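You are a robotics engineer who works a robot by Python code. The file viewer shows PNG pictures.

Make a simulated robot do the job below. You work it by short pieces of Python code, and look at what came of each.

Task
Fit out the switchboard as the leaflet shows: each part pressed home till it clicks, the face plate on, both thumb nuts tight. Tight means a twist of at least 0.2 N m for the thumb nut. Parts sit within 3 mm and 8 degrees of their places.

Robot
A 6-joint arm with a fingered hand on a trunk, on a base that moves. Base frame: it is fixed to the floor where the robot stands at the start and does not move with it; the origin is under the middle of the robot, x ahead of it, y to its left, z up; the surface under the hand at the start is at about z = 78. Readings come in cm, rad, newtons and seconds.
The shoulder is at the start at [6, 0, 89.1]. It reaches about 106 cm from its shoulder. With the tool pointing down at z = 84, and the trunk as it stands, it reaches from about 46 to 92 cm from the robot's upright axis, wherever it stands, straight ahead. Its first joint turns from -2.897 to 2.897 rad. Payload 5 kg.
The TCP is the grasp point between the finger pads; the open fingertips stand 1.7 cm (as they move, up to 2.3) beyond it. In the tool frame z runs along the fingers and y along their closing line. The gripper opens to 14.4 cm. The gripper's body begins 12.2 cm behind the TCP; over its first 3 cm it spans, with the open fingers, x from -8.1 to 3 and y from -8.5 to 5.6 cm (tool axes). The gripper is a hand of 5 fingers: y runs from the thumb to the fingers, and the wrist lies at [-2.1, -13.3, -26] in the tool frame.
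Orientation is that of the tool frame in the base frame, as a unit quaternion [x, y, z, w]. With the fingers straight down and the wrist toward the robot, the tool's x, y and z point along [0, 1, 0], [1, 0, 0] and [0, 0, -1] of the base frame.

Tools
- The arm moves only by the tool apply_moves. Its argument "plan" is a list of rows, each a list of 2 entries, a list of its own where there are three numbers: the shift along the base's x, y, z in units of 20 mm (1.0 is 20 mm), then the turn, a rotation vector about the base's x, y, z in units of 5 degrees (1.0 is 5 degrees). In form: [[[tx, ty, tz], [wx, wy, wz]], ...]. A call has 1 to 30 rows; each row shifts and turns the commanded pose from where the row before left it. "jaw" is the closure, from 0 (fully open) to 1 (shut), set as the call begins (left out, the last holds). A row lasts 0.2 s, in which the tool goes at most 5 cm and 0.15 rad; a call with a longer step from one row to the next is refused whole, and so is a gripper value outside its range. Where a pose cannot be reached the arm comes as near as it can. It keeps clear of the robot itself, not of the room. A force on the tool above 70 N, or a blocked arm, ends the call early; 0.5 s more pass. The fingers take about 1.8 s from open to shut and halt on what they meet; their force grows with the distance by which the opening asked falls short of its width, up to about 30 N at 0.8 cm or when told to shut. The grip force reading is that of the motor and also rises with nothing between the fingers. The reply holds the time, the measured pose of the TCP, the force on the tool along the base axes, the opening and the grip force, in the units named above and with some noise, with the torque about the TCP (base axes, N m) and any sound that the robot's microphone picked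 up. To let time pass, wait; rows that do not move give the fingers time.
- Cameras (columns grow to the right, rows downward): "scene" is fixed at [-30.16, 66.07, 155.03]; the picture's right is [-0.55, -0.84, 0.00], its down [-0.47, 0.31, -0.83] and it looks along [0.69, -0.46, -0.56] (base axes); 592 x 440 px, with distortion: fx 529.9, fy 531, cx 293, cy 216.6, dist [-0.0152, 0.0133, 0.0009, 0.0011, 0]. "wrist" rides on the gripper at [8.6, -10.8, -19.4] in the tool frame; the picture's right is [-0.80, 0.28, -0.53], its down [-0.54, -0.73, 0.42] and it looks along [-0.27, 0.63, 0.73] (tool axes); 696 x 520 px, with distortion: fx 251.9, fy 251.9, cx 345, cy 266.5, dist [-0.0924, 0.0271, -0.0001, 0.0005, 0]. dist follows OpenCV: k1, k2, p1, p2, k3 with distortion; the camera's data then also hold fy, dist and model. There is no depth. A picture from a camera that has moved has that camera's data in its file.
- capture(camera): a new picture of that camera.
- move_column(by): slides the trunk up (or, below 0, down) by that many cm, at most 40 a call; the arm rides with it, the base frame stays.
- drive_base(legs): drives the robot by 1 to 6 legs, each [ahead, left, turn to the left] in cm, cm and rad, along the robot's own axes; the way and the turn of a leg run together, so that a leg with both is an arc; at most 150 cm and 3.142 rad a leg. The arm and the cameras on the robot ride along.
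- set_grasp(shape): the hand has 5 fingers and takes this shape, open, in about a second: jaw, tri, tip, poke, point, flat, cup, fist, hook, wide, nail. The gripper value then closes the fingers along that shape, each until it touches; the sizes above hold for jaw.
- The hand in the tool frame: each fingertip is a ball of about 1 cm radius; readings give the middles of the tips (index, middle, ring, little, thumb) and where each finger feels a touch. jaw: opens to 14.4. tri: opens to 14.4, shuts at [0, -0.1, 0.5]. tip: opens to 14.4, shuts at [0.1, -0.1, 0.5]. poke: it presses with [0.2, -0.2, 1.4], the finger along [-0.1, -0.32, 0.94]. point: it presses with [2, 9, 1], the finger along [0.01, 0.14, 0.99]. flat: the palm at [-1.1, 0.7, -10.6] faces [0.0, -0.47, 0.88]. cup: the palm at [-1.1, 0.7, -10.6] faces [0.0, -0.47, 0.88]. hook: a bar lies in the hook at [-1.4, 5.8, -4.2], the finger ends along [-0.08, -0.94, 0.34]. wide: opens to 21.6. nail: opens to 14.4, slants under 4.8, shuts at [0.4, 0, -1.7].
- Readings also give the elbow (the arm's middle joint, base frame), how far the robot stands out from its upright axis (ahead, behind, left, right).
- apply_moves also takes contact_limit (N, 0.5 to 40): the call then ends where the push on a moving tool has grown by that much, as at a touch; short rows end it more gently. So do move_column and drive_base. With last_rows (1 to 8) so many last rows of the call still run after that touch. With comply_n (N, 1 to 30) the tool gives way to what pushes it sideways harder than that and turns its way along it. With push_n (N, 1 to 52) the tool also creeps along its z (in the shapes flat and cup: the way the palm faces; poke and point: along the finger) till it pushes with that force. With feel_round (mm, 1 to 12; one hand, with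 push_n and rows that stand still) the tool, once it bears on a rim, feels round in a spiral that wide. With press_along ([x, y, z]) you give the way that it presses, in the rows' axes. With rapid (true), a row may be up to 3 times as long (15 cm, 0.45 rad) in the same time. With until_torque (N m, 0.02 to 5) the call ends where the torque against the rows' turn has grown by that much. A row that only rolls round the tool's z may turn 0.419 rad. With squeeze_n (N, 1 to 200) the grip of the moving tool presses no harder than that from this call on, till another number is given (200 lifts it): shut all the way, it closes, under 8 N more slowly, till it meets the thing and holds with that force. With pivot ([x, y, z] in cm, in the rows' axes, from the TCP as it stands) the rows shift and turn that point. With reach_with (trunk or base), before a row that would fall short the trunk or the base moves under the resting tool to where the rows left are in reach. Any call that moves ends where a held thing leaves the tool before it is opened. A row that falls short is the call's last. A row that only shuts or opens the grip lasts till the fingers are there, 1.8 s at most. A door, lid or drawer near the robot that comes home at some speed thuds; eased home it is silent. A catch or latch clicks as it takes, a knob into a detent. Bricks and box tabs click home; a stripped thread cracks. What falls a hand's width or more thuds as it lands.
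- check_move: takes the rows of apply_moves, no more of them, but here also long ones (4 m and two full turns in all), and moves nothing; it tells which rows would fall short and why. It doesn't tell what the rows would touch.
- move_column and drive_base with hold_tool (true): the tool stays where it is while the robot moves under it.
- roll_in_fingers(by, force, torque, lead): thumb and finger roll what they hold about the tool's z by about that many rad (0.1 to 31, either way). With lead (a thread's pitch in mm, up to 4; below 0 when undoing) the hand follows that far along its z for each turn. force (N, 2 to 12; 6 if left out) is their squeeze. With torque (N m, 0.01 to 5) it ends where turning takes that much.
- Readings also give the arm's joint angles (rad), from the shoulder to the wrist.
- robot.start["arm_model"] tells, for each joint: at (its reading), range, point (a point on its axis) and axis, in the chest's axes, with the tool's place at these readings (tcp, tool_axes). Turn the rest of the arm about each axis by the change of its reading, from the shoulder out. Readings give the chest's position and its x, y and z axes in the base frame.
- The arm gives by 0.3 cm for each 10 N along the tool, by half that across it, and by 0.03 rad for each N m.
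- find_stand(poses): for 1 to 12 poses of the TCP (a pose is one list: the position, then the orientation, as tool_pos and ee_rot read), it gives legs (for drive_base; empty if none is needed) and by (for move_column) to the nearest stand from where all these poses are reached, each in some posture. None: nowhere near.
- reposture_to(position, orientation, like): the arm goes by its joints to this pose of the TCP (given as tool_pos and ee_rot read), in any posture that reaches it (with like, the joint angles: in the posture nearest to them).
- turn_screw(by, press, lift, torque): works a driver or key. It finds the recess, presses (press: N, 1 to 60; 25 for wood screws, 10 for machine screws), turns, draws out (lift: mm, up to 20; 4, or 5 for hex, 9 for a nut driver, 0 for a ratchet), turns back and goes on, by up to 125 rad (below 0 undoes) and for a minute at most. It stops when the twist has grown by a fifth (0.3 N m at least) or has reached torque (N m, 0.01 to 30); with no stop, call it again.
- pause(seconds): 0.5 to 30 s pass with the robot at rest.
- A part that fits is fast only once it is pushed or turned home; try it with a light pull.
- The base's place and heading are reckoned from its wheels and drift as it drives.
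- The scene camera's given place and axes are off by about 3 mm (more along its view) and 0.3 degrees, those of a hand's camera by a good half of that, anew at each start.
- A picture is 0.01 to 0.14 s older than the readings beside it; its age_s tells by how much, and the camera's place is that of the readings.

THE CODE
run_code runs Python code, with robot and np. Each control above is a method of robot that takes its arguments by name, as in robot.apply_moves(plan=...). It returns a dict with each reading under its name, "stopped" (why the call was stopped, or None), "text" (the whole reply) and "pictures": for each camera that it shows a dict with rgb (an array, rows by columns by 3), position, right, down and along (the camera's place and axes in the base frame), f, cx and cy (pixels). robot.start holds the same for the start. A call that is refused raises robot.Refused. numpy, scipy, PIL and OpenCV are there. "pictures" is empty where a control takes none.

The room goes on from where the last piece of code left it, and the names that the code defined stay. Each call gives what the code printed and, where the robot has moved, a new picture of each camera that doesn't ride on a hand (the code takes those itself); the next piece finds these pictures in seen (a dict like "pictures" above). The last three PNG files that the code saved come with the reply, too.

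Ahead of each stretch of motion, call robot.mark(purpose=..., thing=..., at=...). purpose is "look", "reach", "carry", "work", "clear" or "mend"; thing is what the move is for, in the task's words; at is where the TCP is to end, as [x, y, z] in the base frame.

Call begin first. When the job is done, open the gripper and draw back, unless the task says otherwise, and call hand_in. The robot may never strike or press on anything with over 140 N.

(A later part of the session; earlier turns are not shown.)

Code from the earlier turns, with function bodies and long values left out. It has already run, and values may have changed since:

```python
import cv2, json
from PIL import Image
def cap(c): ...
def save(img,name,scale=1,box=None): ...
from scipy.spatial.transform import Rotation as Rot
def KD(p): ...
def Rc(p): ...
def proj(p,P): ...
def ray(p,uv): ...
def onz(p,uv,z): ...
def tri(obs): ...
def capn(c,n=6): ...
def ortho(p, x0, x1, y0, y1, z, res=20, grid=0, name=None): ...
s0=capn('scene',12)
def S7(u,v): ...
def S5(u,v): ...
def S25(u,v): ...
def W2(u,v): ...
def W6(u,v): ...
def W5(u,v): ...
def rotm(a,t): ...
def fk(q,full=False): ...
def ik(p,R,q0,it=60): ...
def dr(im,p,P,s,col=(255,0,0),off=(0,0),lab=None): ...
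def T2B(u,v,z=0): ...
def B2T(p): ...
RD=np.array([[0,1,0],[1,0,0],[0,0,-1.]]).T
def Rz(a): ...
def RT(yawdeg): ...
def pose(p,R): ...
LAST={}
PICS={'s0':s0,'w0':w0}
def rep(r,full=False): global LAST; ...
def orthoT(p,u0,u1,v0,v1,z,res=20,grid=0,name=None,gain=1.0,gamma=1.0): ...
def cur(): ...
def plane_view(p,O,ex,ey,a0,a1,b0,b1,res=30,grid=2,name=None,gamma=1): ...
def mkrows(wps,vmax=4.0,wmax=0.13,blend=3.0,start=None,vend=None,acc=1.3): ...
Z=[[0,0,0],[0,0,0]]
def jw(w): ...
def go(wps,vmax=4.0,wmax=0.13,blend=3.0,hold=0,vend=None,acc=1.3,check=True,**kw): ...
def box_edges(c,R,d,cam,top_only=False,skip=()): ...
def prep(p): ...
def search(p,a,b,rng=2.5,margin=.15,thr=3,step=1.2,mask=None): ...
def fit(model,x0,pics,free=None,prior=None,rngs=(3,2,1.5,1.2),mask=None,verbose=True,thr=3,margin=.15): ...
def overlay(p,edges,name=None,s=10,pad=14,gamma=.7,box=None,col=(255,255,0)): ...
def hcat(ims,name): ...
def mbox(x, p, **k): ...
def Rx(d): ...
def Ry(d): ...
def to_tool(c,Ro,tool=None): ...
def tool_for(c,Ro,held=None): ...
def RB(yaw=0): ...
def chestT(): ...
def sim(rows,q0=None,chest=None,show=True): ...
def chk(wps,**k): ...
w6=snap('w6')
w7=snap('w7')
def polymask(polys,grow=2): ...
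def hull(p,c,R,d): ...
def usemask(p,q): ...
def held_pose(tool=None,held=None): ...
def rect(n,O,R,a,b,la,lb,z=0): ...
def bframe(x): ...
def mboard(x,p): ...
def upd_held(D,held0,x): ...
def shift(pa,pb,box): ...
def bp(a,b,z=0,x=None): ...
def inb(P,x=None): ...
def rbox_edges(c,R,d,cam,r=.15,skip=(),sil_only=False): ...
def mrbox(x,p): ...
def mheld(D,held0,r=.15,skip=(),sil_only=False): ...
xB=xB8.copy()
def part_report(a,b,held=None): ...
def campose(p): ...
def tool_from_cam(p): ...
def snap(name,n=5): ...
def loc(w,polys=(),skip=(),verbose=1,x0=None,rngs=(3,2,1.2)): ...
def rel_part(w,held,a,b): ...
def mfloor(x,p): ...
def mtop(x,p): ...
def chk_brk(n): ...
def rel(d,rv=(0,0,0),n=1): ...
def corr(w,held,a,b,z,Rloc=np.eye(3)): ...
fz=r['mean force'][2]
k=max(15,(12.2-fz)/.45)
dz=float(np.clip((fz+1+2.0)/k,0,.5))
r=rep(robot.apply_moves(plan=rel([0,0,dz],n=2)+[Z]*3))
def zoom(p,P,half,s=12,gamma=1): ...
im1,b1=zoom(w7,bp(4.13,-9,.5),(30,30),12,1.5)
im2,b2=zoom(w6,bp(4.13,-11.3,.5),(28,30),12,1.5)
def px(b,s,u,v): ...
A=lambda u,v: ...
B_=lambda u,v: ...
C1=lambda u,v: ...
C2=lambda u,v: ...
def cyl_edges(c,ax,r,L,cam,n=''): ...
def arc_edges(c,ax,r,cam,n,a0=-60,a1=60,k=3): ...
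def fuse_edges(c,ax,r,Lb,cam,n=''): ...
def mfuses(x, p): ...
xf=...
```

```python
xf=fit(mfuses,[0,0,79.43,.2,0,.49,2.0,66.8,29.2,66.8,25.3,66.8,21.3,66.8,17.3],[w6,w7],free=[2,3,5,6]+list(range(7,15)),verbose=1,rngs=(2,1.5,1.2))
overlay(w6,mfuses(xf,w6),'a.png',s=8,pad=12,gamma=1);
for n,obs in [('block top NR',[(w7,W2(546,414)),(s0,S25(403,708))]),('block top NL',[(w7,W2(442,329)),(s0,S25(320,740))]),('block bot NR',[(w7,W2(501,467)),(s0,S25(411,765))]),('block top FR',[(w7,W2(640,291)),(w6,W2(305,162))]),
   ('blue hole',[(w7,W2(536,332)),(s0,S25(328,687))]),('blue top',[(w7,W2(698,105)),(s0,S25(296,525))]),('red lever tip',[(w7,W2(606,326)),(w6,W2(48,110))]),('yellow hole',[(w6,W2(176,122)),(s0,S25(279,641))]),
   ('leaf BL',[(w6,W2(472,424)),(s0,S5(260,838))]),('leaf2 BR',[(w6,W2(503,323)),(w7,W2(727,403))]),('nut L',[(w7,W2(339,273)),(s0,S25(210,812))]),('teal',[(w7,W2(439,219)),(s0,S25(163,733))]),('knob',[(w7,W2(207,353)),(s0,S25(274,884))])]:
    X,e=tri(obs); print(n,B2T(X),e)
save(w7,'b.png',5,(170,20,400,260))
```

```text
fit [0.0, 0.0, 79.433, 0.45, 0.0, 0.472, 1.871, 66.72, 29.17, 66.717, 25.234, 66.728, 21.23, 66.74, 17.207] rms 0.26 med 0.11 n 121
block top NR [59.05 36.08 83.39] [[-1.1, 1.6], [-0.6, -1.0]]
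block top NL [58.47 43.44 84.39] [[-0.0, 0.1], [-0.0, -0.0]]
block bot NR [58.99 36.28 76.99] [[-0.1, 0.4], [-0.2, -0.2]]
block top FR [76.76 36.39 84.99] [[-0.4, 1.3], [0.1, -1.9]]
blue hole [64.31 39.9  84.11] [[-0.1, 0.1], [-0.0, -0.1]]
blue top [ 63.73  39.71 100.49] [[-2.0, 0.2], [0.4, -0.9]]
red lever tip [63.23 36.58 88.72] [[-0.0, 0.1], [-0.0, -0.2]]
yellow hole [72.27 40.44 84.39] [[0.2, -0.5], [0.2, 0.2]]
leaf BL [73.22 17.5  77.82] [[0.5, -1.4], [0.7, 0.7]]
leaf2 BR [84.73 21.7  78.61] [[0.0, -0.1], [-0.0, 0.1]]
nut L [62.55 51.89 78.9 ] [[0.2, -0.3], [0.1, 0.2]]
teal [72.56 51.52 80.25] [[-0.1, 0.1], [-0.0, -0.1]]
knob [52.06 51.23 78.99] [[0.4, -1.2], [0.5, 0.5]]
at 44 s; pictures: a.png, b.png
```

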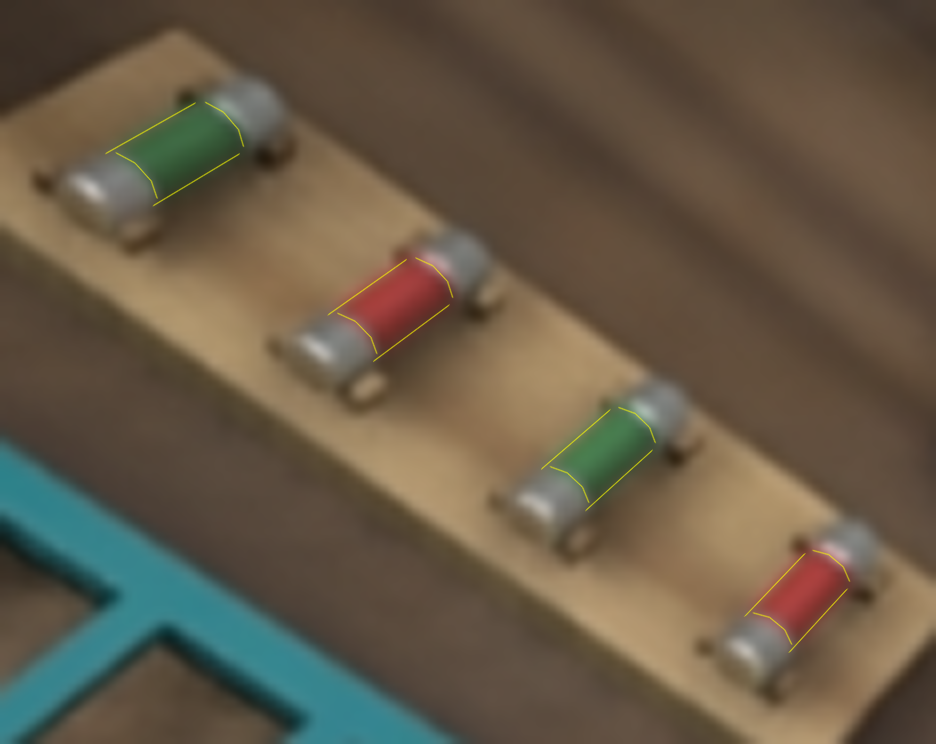

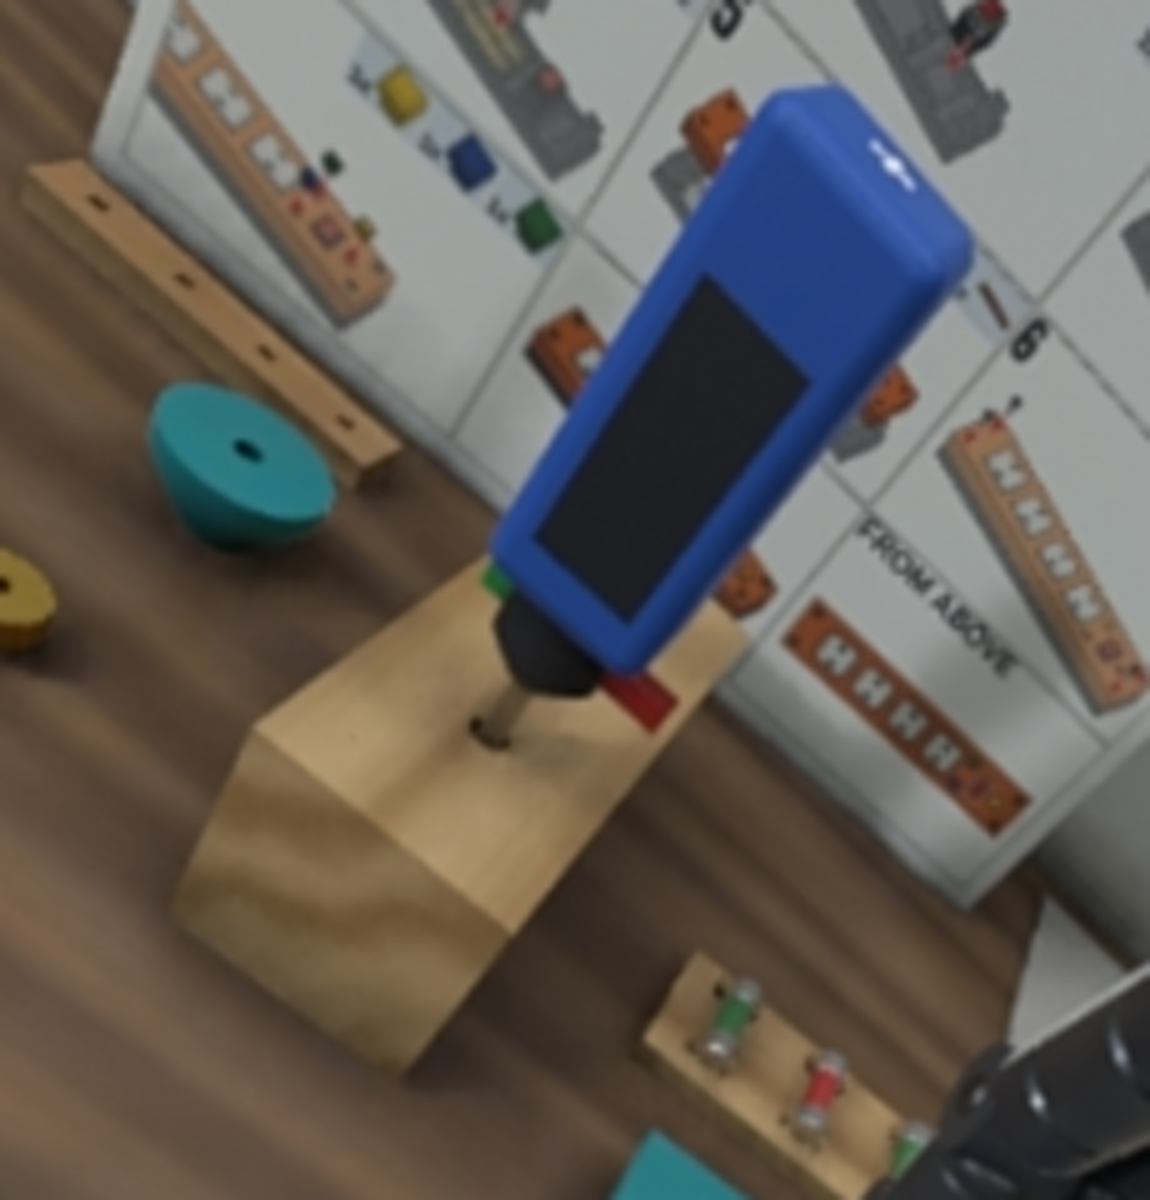

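```python
p,R=cur()
robot.mark(purpose='clear',thing='breaker',at=(p+[0,0,9]).tolist())
r=rep(robot.apply_moves(plan=[Z],jaw=jw(7.4),squeeze_n=200))
go([(p+[0,0,4],R),(T2B(50,24,92),RT(20))],vmax=3.5)
robot.mark(purpose='reach',thing='fuse',at=T2B(66.7,25.2,78.5).tolist())
r=rep(robot.drive_base(legs=[[-15.5,30.7,0]],hold_tool=True))
print(LAST['robot x, y, heading'],LAST['joint angles'])
r=rep(robot.set_grasp(shape='nail')); print(LAST['fingertips'])
w=snap('w21'); save(w,'a.png',2)
```

```text
t45.4 B [43.78 30.28 82.97] T [47.32 24.39 82.97] F [-0.2, -0.6, 0.6] M [-0.02, -0.03, 0.0] w 7.35 g 0.1 | mean force: [0.06, 0.75, -0.6] ; joints allow a turn about the tool's z of: [0.698, -2.618]
t47.0 B [46.63 30.28 91.98] T [50.14 24.02 91.98] F [-0.8, 1.1, -0.1] M [0.0, 0.01, 0.0] w 7.4 g 0.1 | joints allow a turn about the tool's z of: [0.873, -1.92]
t54.4 B [46.43 29.85 92.25] T [49.89 23.62 92.25] F [0.3, -0.7, 0.4] M [0.04, 0.05, 0.0] w 7.4 g 0.0 | 
[-3.26, -4.04, 0.006] [-0.724, -0.098, 0.0, 1.923, -0.468, 0.81, 0.175]
t55.3 B [46.49 29.65 92.19] T [49.92 23.42 92.19] F [0.0, 0.6, 0.5] M [-0.05, 0.0, 0.0] w 13.51 g 0.0 | 
[[0.15, 7.95, 0.44], [-1.31, -0.4, -6.19], [-3.58, -1.0, -7.88], [-5.14, -1.19, -8.75], [-0.02, -8.17, 0.34]]
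at 56 s; pictures: scene, a.png
```

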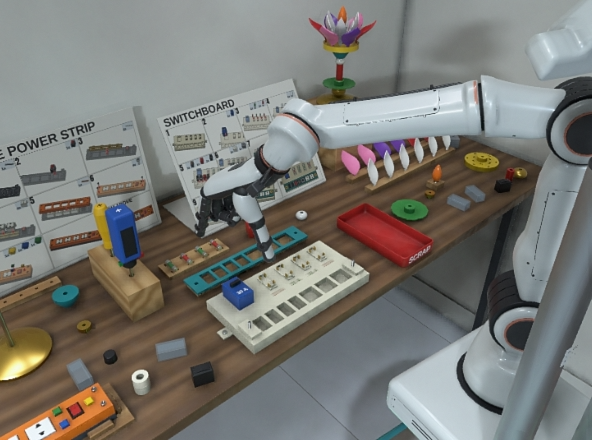

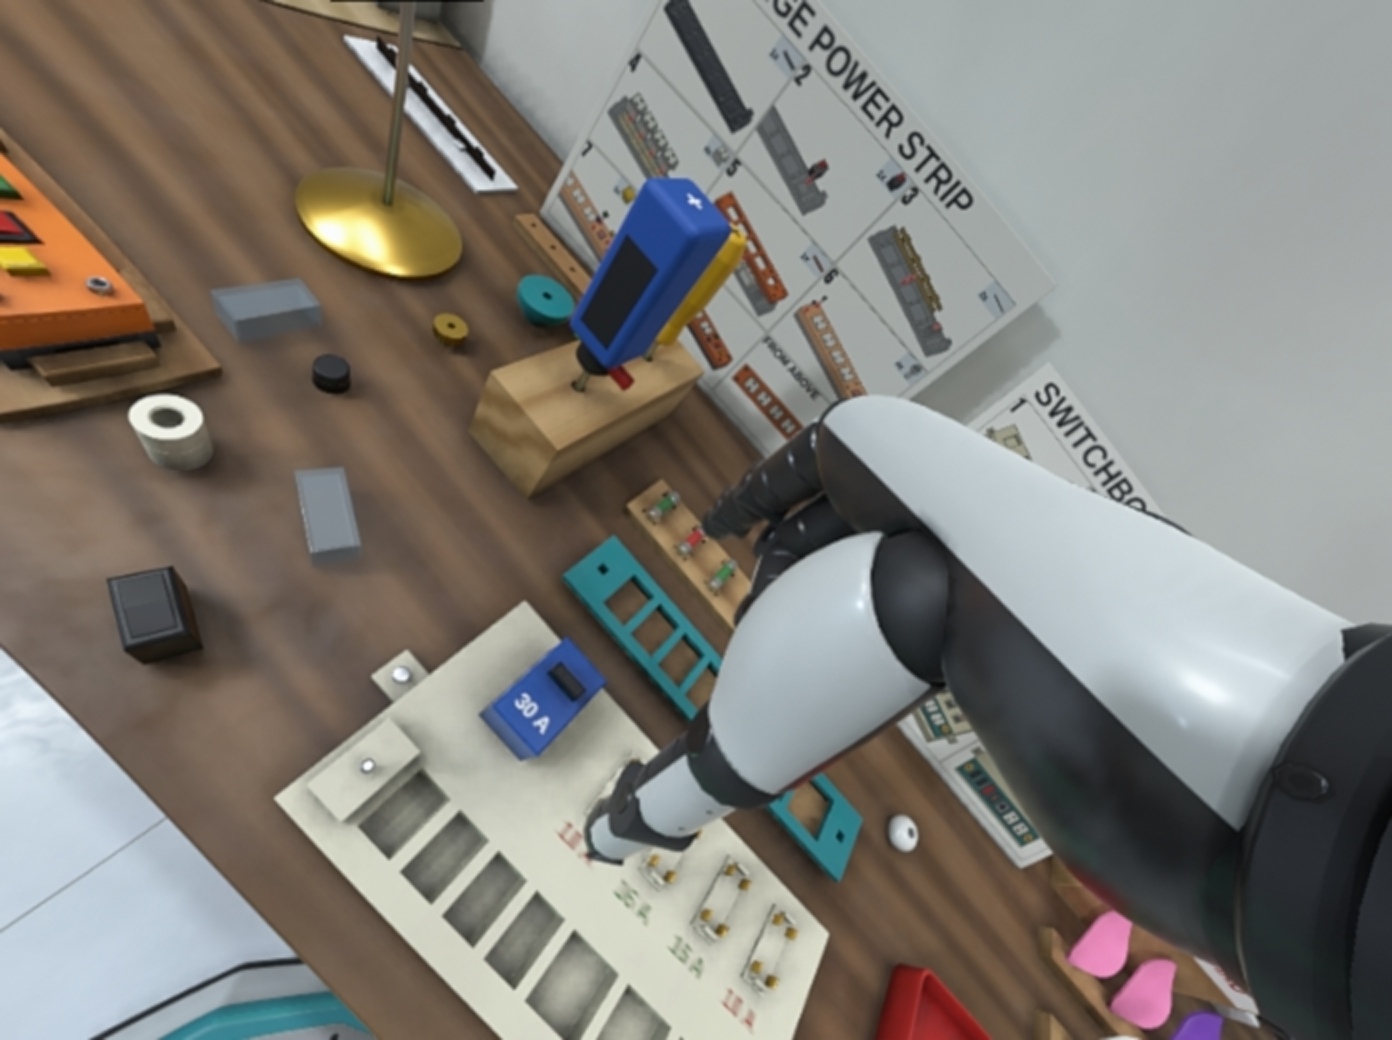

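```python
def brk_hull(w,x=None):
    O,R=bframe(xB if x is None else x); return hull(w,O+R@[xB[17],xB[18],0],R,[5.9,3.7,3.6])
x=loc(w,[brk_hull(w)],rngs=(7,5,3,2,1.2))
overlay(w,mboard(x,w),'a.png',s=4,gamma=1.3,col=(255,0,0))
FUSE=[inb(T2B(xf[7+2*i],xf[8+2*i],xf[2]),w6['xB']) for i in range(4)]
print(np.array(FUSE))
xB[:4]=x[:4]
def RBd(yaw=0): return bframe(xB)[1]@Rz(np.radians(yaw))@RD
tgt=bp(*FUSE[1]); 
rows=chk([(tgt+[0,0,5],RBd(90)),(tgt+[0,0,-1],RBd(90)),(tgt+[0,0,6],RBd(90)),(bp(4.15,-11.5,6),RBd(90)),(bp(4.15,-11.5,0),RBd(90))]); sim(rows,show=False)[[8,14,-1]]
```

```text
board seen [43.12, 14.605, 80.321, 0.109]
[[23.53 15.   -0.89]
 [23.51 11.07 -0.89]
 [23.51  7.06 -0.89]
 [23.5   3.04 -0.89]]
24 every row is in reach
at 58 s; pictures: scene, a.png
```

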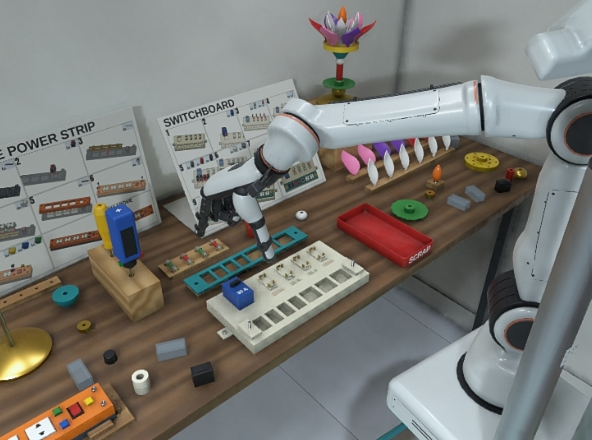

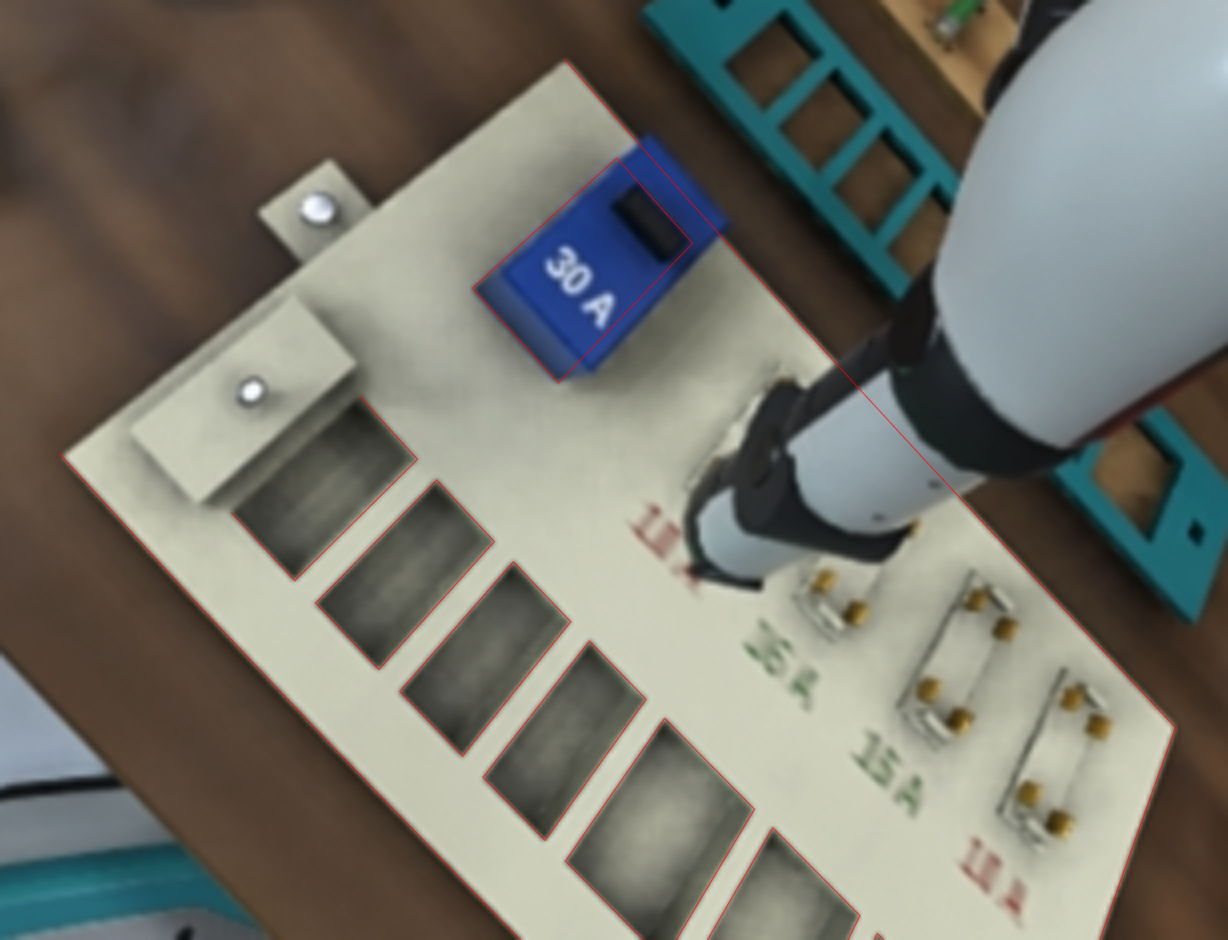

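```python
tgt=bp(*FUSE[1])
go([(tgt+T2B(-2,0,5.5),RBd(86)),(tgt+T2B(.3,0,2.5),RBd(90))],jaw=.85,wmax=.14)
print(LAST['fingertips'])
w=snap('w22'); save(w,'a.png',2)
s=capn('scene',6); save(s,'b.png',8,(160,170,290,290))
```

```text
t64.1 B [62.92 34.54 81.54] T [66.84 26.15 81.54] F [-0.3, -0.5, -0.5] M [-0.04, -0.03, -0.01] w 2.15 g 0.0 | joints allow a turn about the tool's z of: [2.967, -0.349]
[[0.45, 2.07, -1.55], [-1.34, -0.51, -6.68], [-3.55, -1.02, -7.8], [-5.14, -1.23, -8.81], [0.31, -2.2, -1.76]]
at 64 s; pictures: scene, a.png, b.png
```

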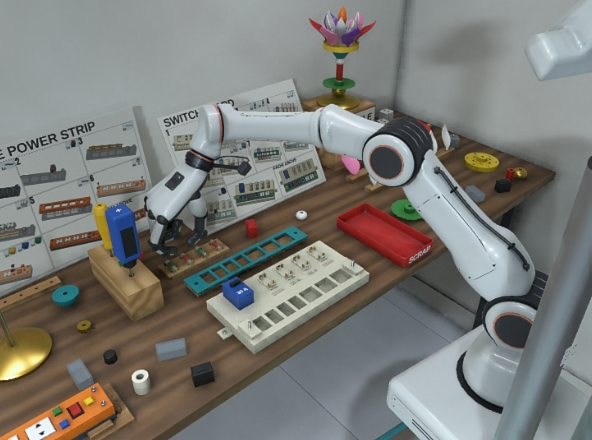

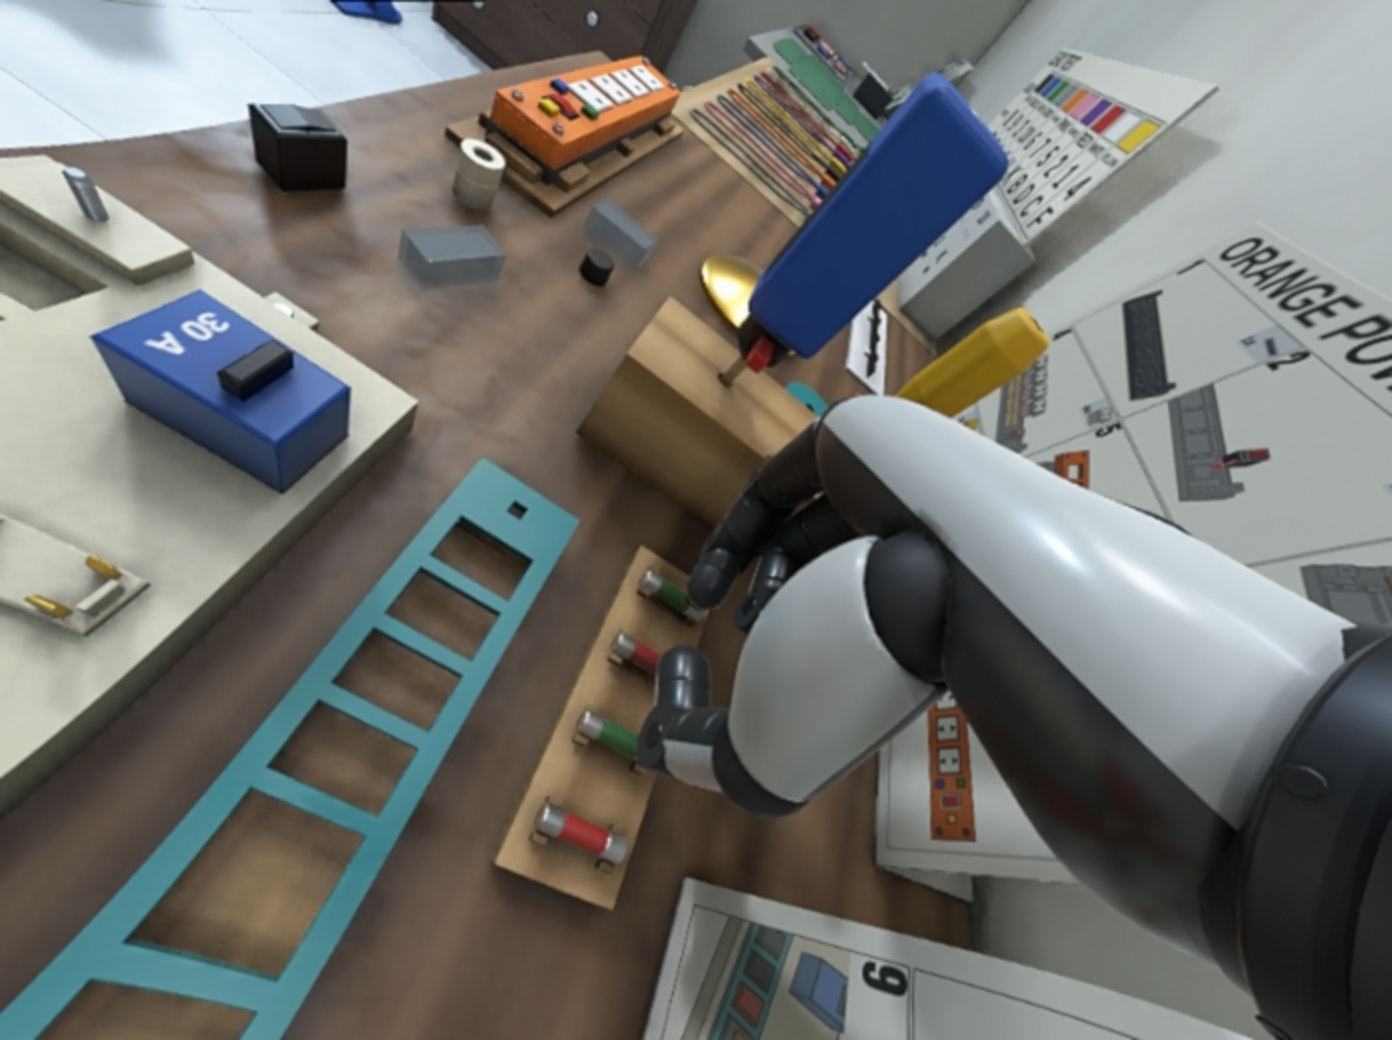

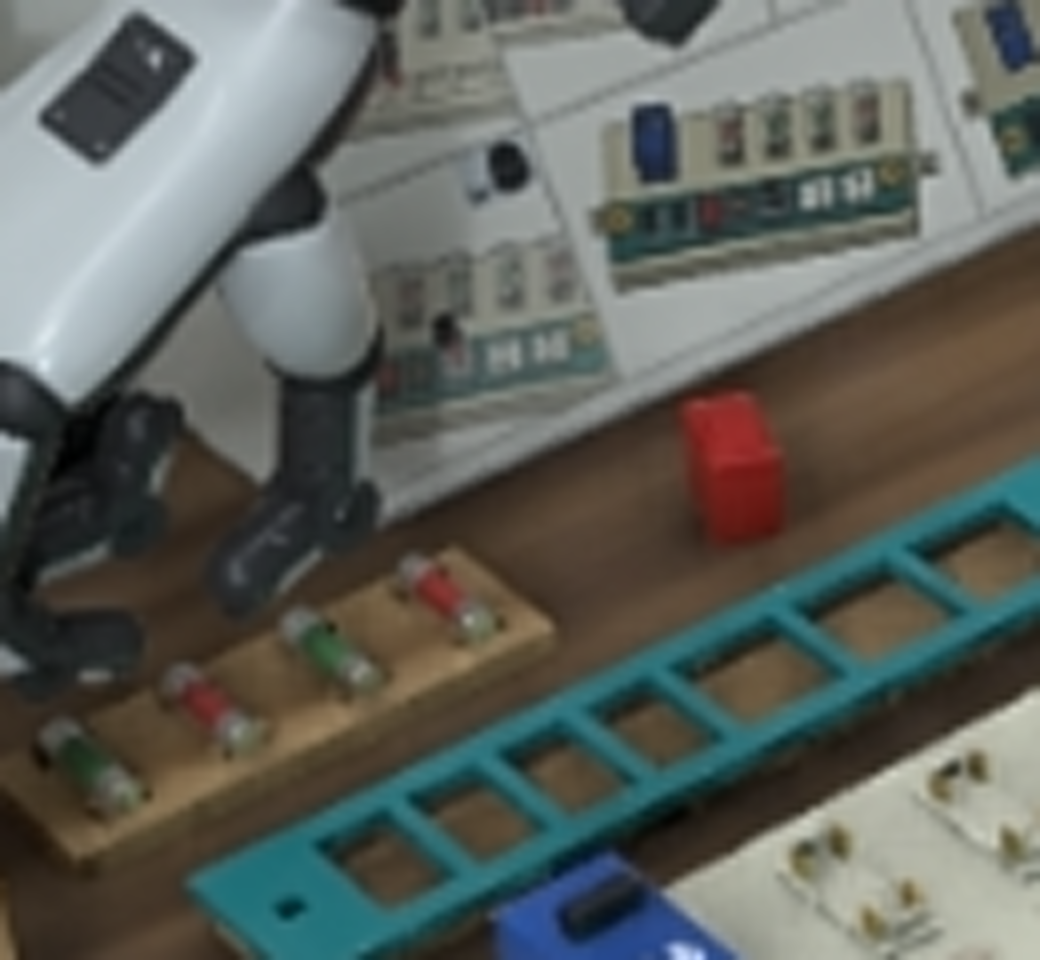

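```python
w=PICS['w22']; p,R=w['tool']; print(B2T(p),B2T(w['read'][0]))
im1=plane_view(w,p+.4*R[:,0],-R[:,1],R[:,2],-8,8,-9,4,50,1,None,.6)
im2=plane_view(s,p+.4*R[:,0],-R[:,1],R[:,2],-8,8,-9,4,50,1,None,.6)
hcat([im1,im2],'a.png')
NAILPOLY=np.array([(688,590),(700,545),(745,480),(815,400),(860,385),(960,405),(1392,590),(1392,1040),(1240,1040),(1210,960),(1080,900),(990,790),(935,700),(790,820),(735,810),(690,790),(635,760),(640,720),(655,660),(680,642),(710,660),(712,705),(728,705),(740,635),(730,612),(700,612)])/2
w['mask']=polymask([NAILPOLY],1); w['fi']=range(4)
x0=xf.copy(); 
for i in range(4): x0[7+2*i:9+2*i]=B2T(bp(*FUSE[i]))[:2]
print(x0)
x1=fit(mfuses,x0,[w],free=list(range(7,15)),mask=usemask,verbose=2,rngs=(3,2,1.2))
overlay(w,mfuses(x1,w),'b.png',s=7,pad=18,gamma=.9);
```

```text
[66.9  26.12 81.64] [66.84 26.15 81.54]
[ 0.    0.   79.43  0.45  0.    0.47  1.87 66.62 29.65 66.61 25.72 66.61 21.71 66.61 17.69]
fit [0.0, 0.0, 79.433, 0.45, 0.0, 0.472, 1.871, 66.387, 29.488, 66.374, 25.582, 66.394, 21.563, 66.495, 17.579] rms 0.35 med 0.27 n 114
{(0, 'f0s-1'): (-0.08, 9), (0, 'f0s+1'): (0.05, 9), (0, 'f0a0'): (-0.04, 1), (0, 'f0a1'): (0.47, 2), (0, 'f0a2'): (0.41, 2), (0, 'f0b0'): (-0.29, 2), (0, 'f0b1'): (-0.09, 2), (0, 'f0b2'): (-0.21, 2), (0, 'f1s-1'): (0.32, 8), (0, 'f1s+1'): (-0.31, 8), (0, 'f1b0'): (-0.33, 2), (0, 'f1b1'): (-0.01, 2), (0, 'f1b2'): (0.3, 2), (0, 'f2s-1'): (0.32, 11), (0, 'f2s+1'): (-0.18, 11), (0, 'f2a2'): (0.94, 1), (0, 'f2b0'): (-0.5, 2), (0, 'f2b1'): (-0.19, 2), (0, 'f2b2'): (0.31, 2), (0, 'f3s-1'): (-0.1, 12), (0, 'f3s+1'): (0.15, 12), (0, 'f3a0'): (0.13, 2), (0, 'f3a1'): (0.24, 2), (0, 'f3a2'): (0.43, 2), (0, 'f3b0'): (-0.26, 1), (0, 'f3b1'): (-0.89, 1), (0, 'f3b2'): (-0.45, 2)}
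at 64 s; pictures: a.png, b.png
```

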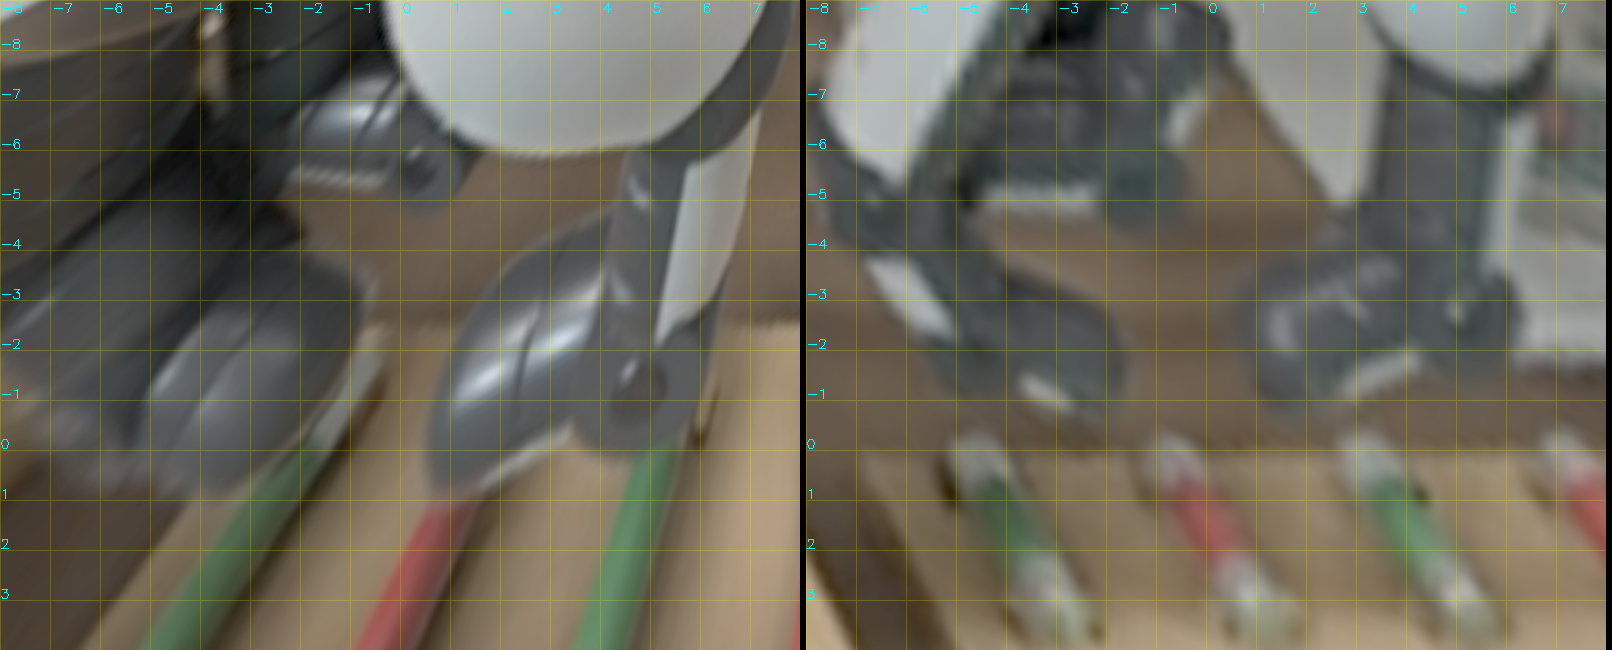

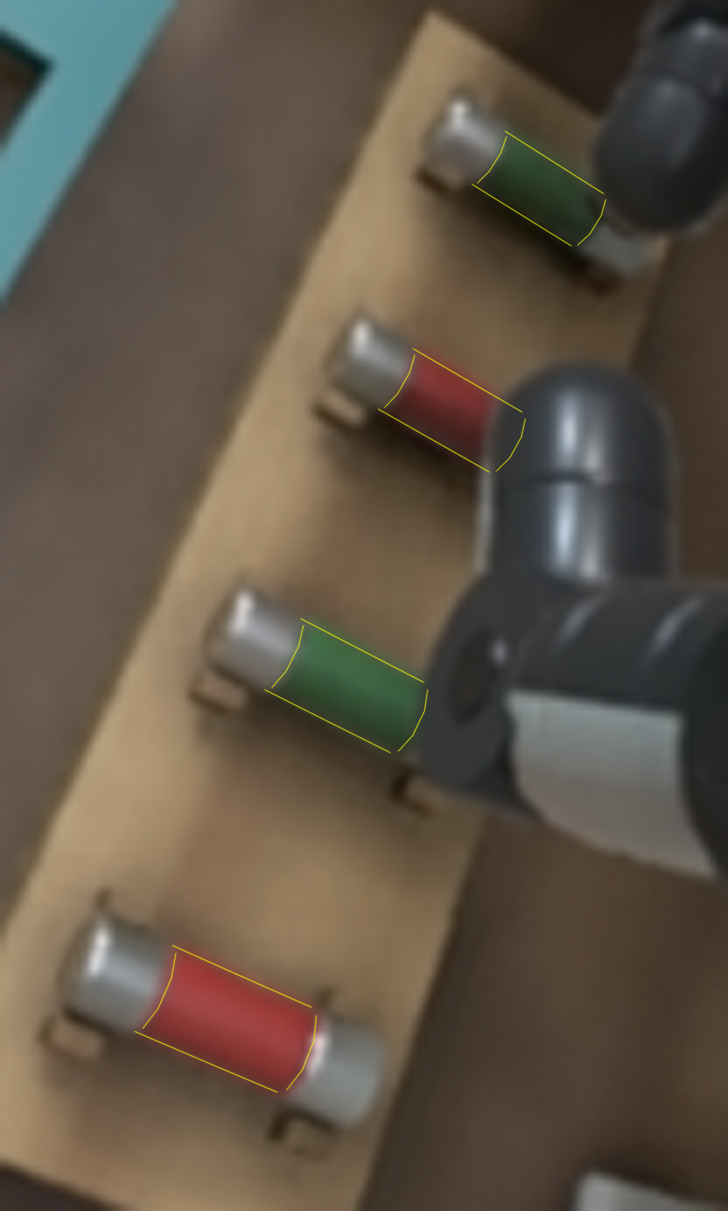

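```python
def ball_edges(c,r,cam,n,a0=0,a1=360,k=16,up=None):
    v=cam-c; d=np.linalg.norm(v); v/=d; e1=np.cross(v,up); e1/=np.linalg.norm(e1); e2=np.cross(e1,v)
    t=np.radians(np.linspace(a0,a1,k+1)); P=[c+r*(np.sqrt(1-(r/d)**2)*(np.cos(a)*e1+np.sin(a)*e2)+v*r/d) for a in t]
    return [(n+str(i),P[i],P[i+1]) for i in range(k)]
ims=[]
for n,ii in [('w22',(0,4)),('w3',(0,1,4)),('w4',(0,1,4))]:
    w=PICS[n]; p,R=w['tool']; E=[]
    for i in ii: E+=ball_edges(p+R@w['tips'][i],1.0 if i==4 else .9,w['position'],'t%d'%i,up=-w['down'])
    ims.append(overlay(w,E,s=8,pad=12,gamma=.6))
hcat(ims,'a.png')
```

```text
at 64 s; pictures: a.png
```

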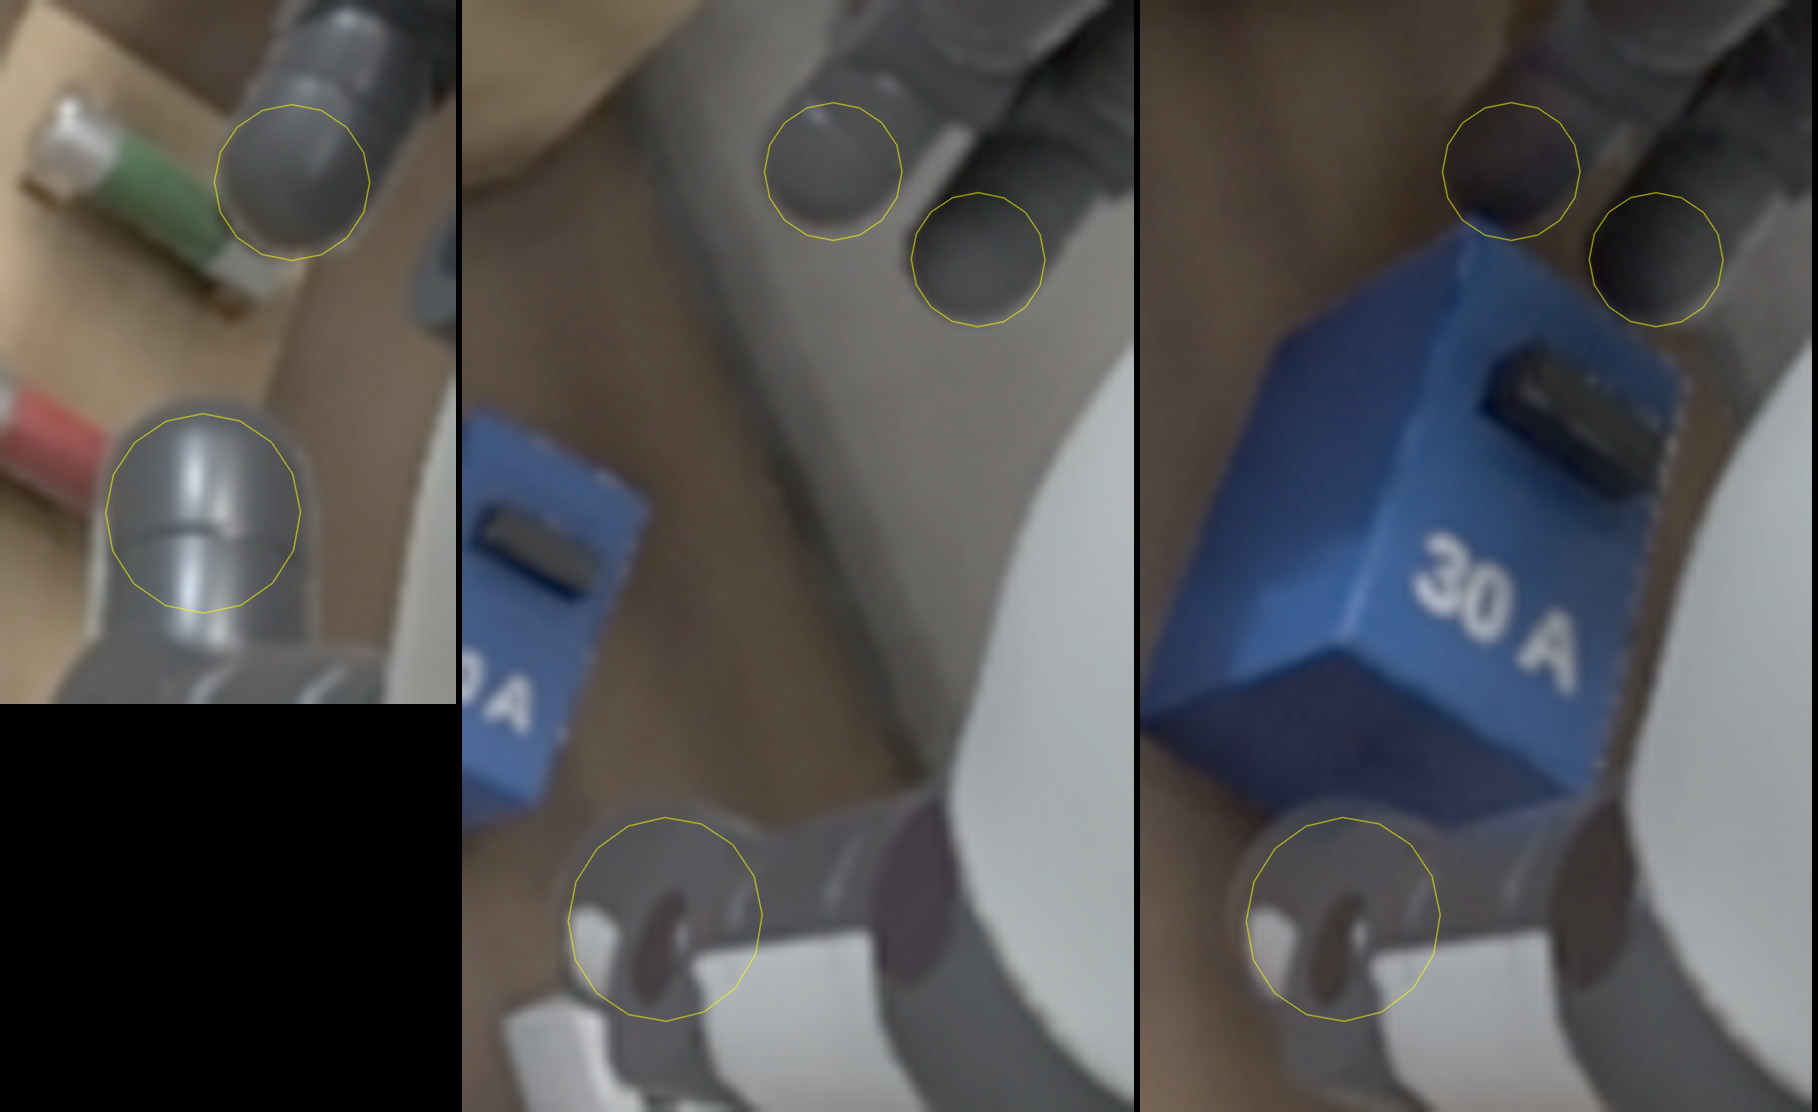

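```python
NAILC=np.array([.38,-.06,-1.65])
def delta(w,pt,Rt):
    p,R=w['tool']; return pt-p,np.degrees(Rot.from_matrix(Rt@R.T).as_rotvec())
w=PICS['w22']; Rt=RBd(90); fc=T2B(x1[9],x1[10],79.43)
pt=fc+[0,0,1.9]-Rt@NAILC
d,rv=delta(w,pt,Rt); print(d,rv)
r=rep(robot.apply_moves(plan=rel(d,rv,3)+rel([0,0,-1.7],n=6),jaw=.888,contact_limit=3))
print(LAST['fingertips'])
w=snap('w23'); w['mask']=polymask([NAILPOLY],1); w['fi']=(0,2,3)
x2=fit(mfuses,x1,[w],free=[7,8,11,12,13,14],mask=usemask,verbose=1,rngs=(3,2,1.2)); w['fi']=range(4)
s=capn('scene',6)
hcat([overlay(w,mfuses(x2,w),s=6,pad=25,gamma=.7),cv2.resize(s['rgb'][220:290,150:240],None,fx=11,fy=11,interpolation=cv2.INTER_CUBIC)],'a.png')
print(B2T(w['tool'][0]))
```

```text
[-0.08 -0.49 -1.96] [-0.35 -0.18 -0.31]
t66.5 B [62.83 34.1  78.93] T [66.7  25.72 78.93] F [0.4, 0.1, 0.5] M [0.0, 0.02, 0.02] w 1.6 g 0.1 | touch: [[0.37, 3.67, -1.13], -, -, -, -] ; joints allow a turn about the tool's z of: [1.047, -0.524] ; stopped in row 9: the force on the tool changed by as much as was asked; the commanded pose now lies on the row's line, as far along as the tool got
[[0.39, 1.85, -1.59], [-1.2, -0.57, -6.69], [-3.55, -1.02, -7.8], [-5.14, -1.23, -8.81], [0.31, -1.96, -1.78]]
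fit [0.0, 0.0, 79.433, 0.45, 0.0, 0.472, 1.871, 66.423, 29.63, 66.374, 25.582, 66.4, 21.61, 66.498, 17.67] rms 0.39 med 0.19 n 50
[66.79 25.66 78.9 ]
at 67 s; pictures: scene, a.png
```

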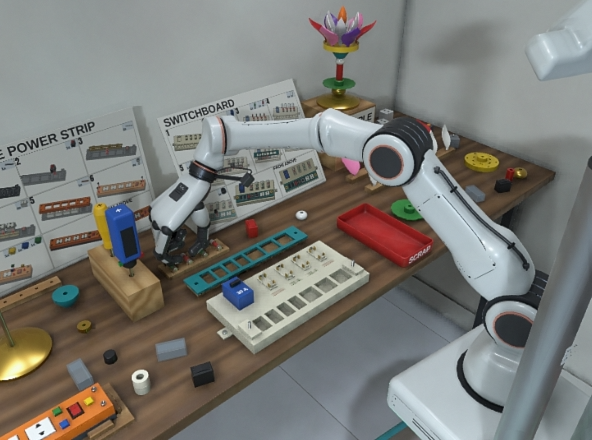

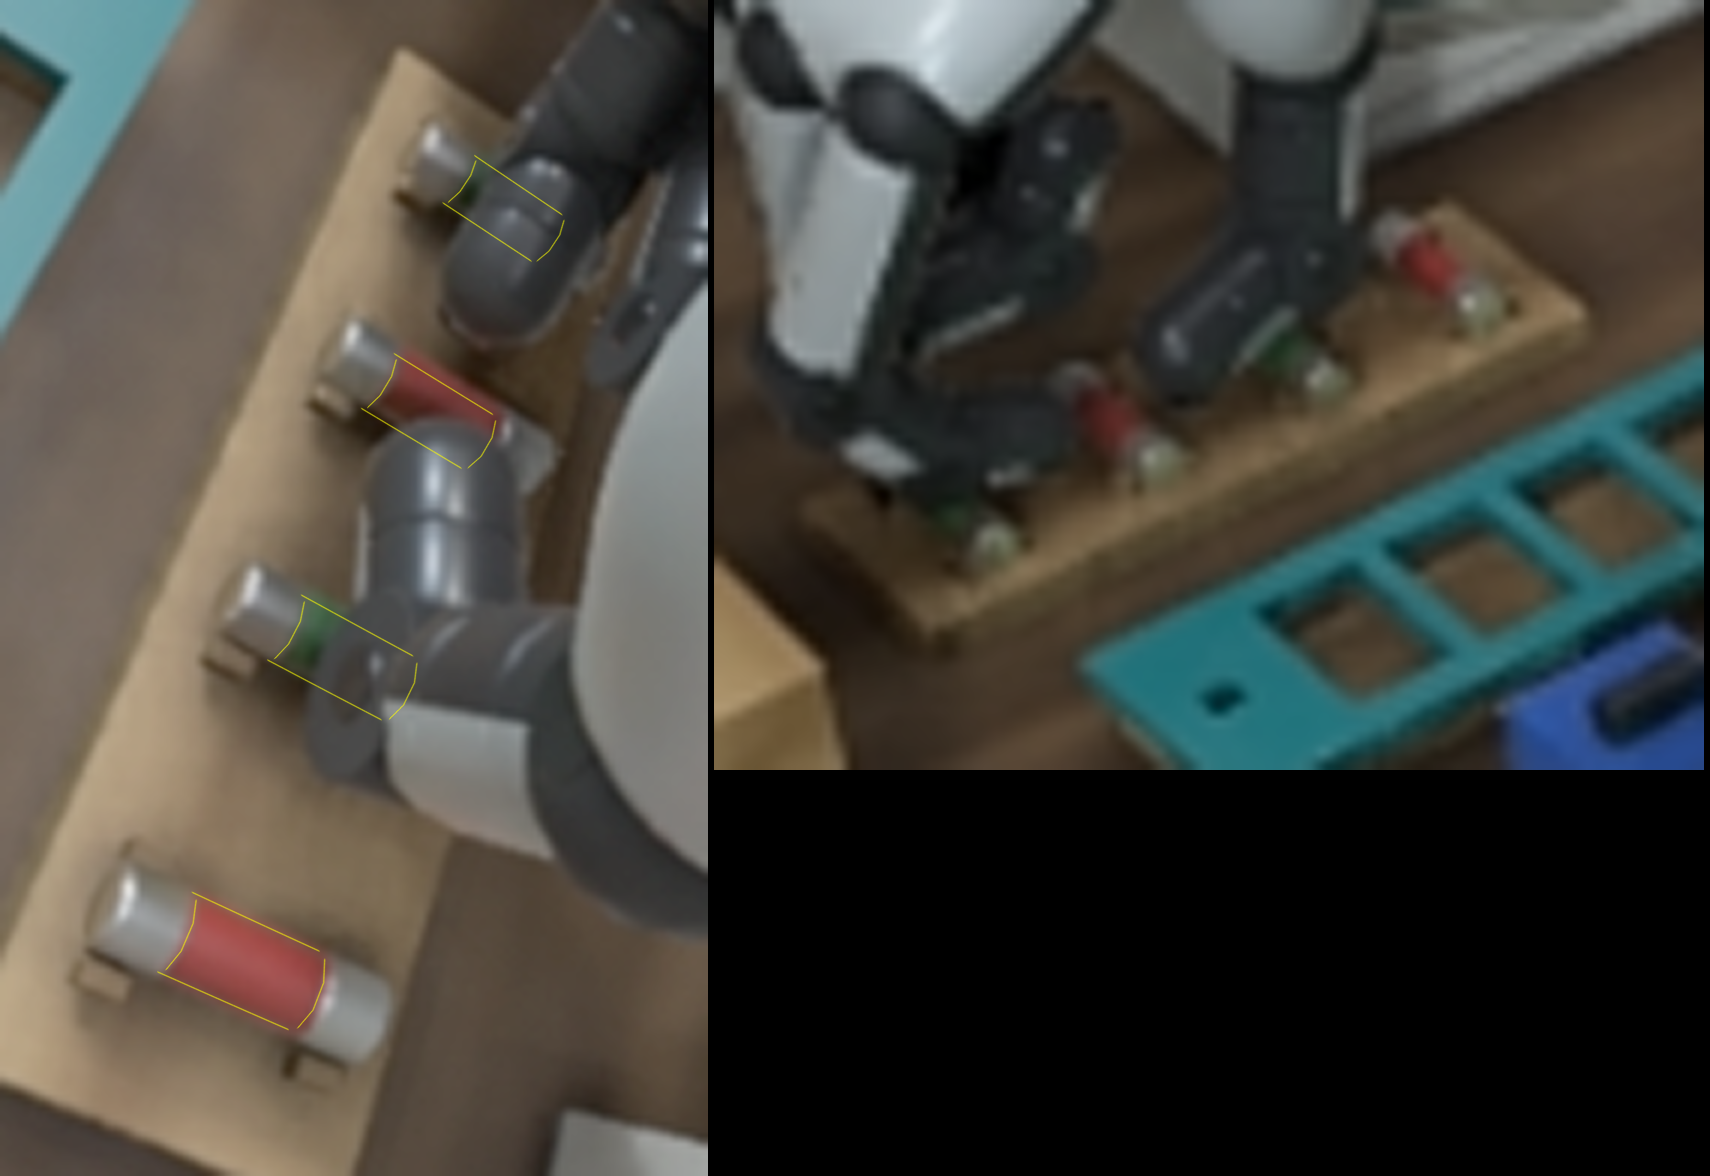

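```python
robot.mark(purpose='mend',thing='fuse',at=(cur()[0]+[0,0,4]).tolist())
r=rep(robot.apply_moves(plan=rel([0,0,4.5],n=3)))
r=rep(robot.set_grasp(shape='tip')); print(LAST['fingertips'])
robot.mark(purpose='reach',thing='fuse',at=(cur()[0]-[0,0,3]).tolist())
r=rep(robot.apply_moves(plan=[Z],jaw=.86)); print(LAST['fingertips'])
w=snap('w24'); s=capn('scene',6); p,R=w['tool']
im2=plane_view(s,p+.1*R[:,0],-R[:,1],R[:,2],-8,8,-9,5,50,1,None,.6)
hcat([cv2.resize(w['rgb'][250:440,260:400],None,fx=5,fy=5,interpolation=cv2.INTER_CUBIC),im2],'a.png')
```

```text
t67.6 B [62.82 34.09 83.42] T [66.69 25.72 83.42] F [0.5, 0.5, -0.4] M [-0.07, -0.01, 0.04] w 1.6 g 0.1 | joints allow a turn about the tool's z of: [2.967, -0.349]
t68.5 B [62.82 34.09 83.38] T [66.69 25.72 83.38] F [0.2, -0.5, -0.2] M [0.03, 0.03, -0.02] w 13.05 g 0.0 | 
[[-0.03, 7.87, 0.46], [-1.2, -0.57, -6.69], [-3.55, -1.02, -7.8], [-5.14, -1.23, -8.81], [0.08, -8.09, 0.46]]
t71.5 B [62.92 34.07 83.47] T [66.78 25.68 83.47] F [0.5, 0.3, 0.5] M [0.06, 0.02, -0.02] w 1.84 g 0.1 | mean force: [0.05, 0.0, 0.09] ; joints allow a turn about the tool's z of: [2.967, -0.349]
[[0.11, 2.0, 0.62], [-1.22, -0.49, -6.64], [-3.55, -1.02, -7.8], [-5.1, -1.2, -8.75], [-0.01, -2.14, 0.5]]
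at 72 s; pictures: scene, a.png
```

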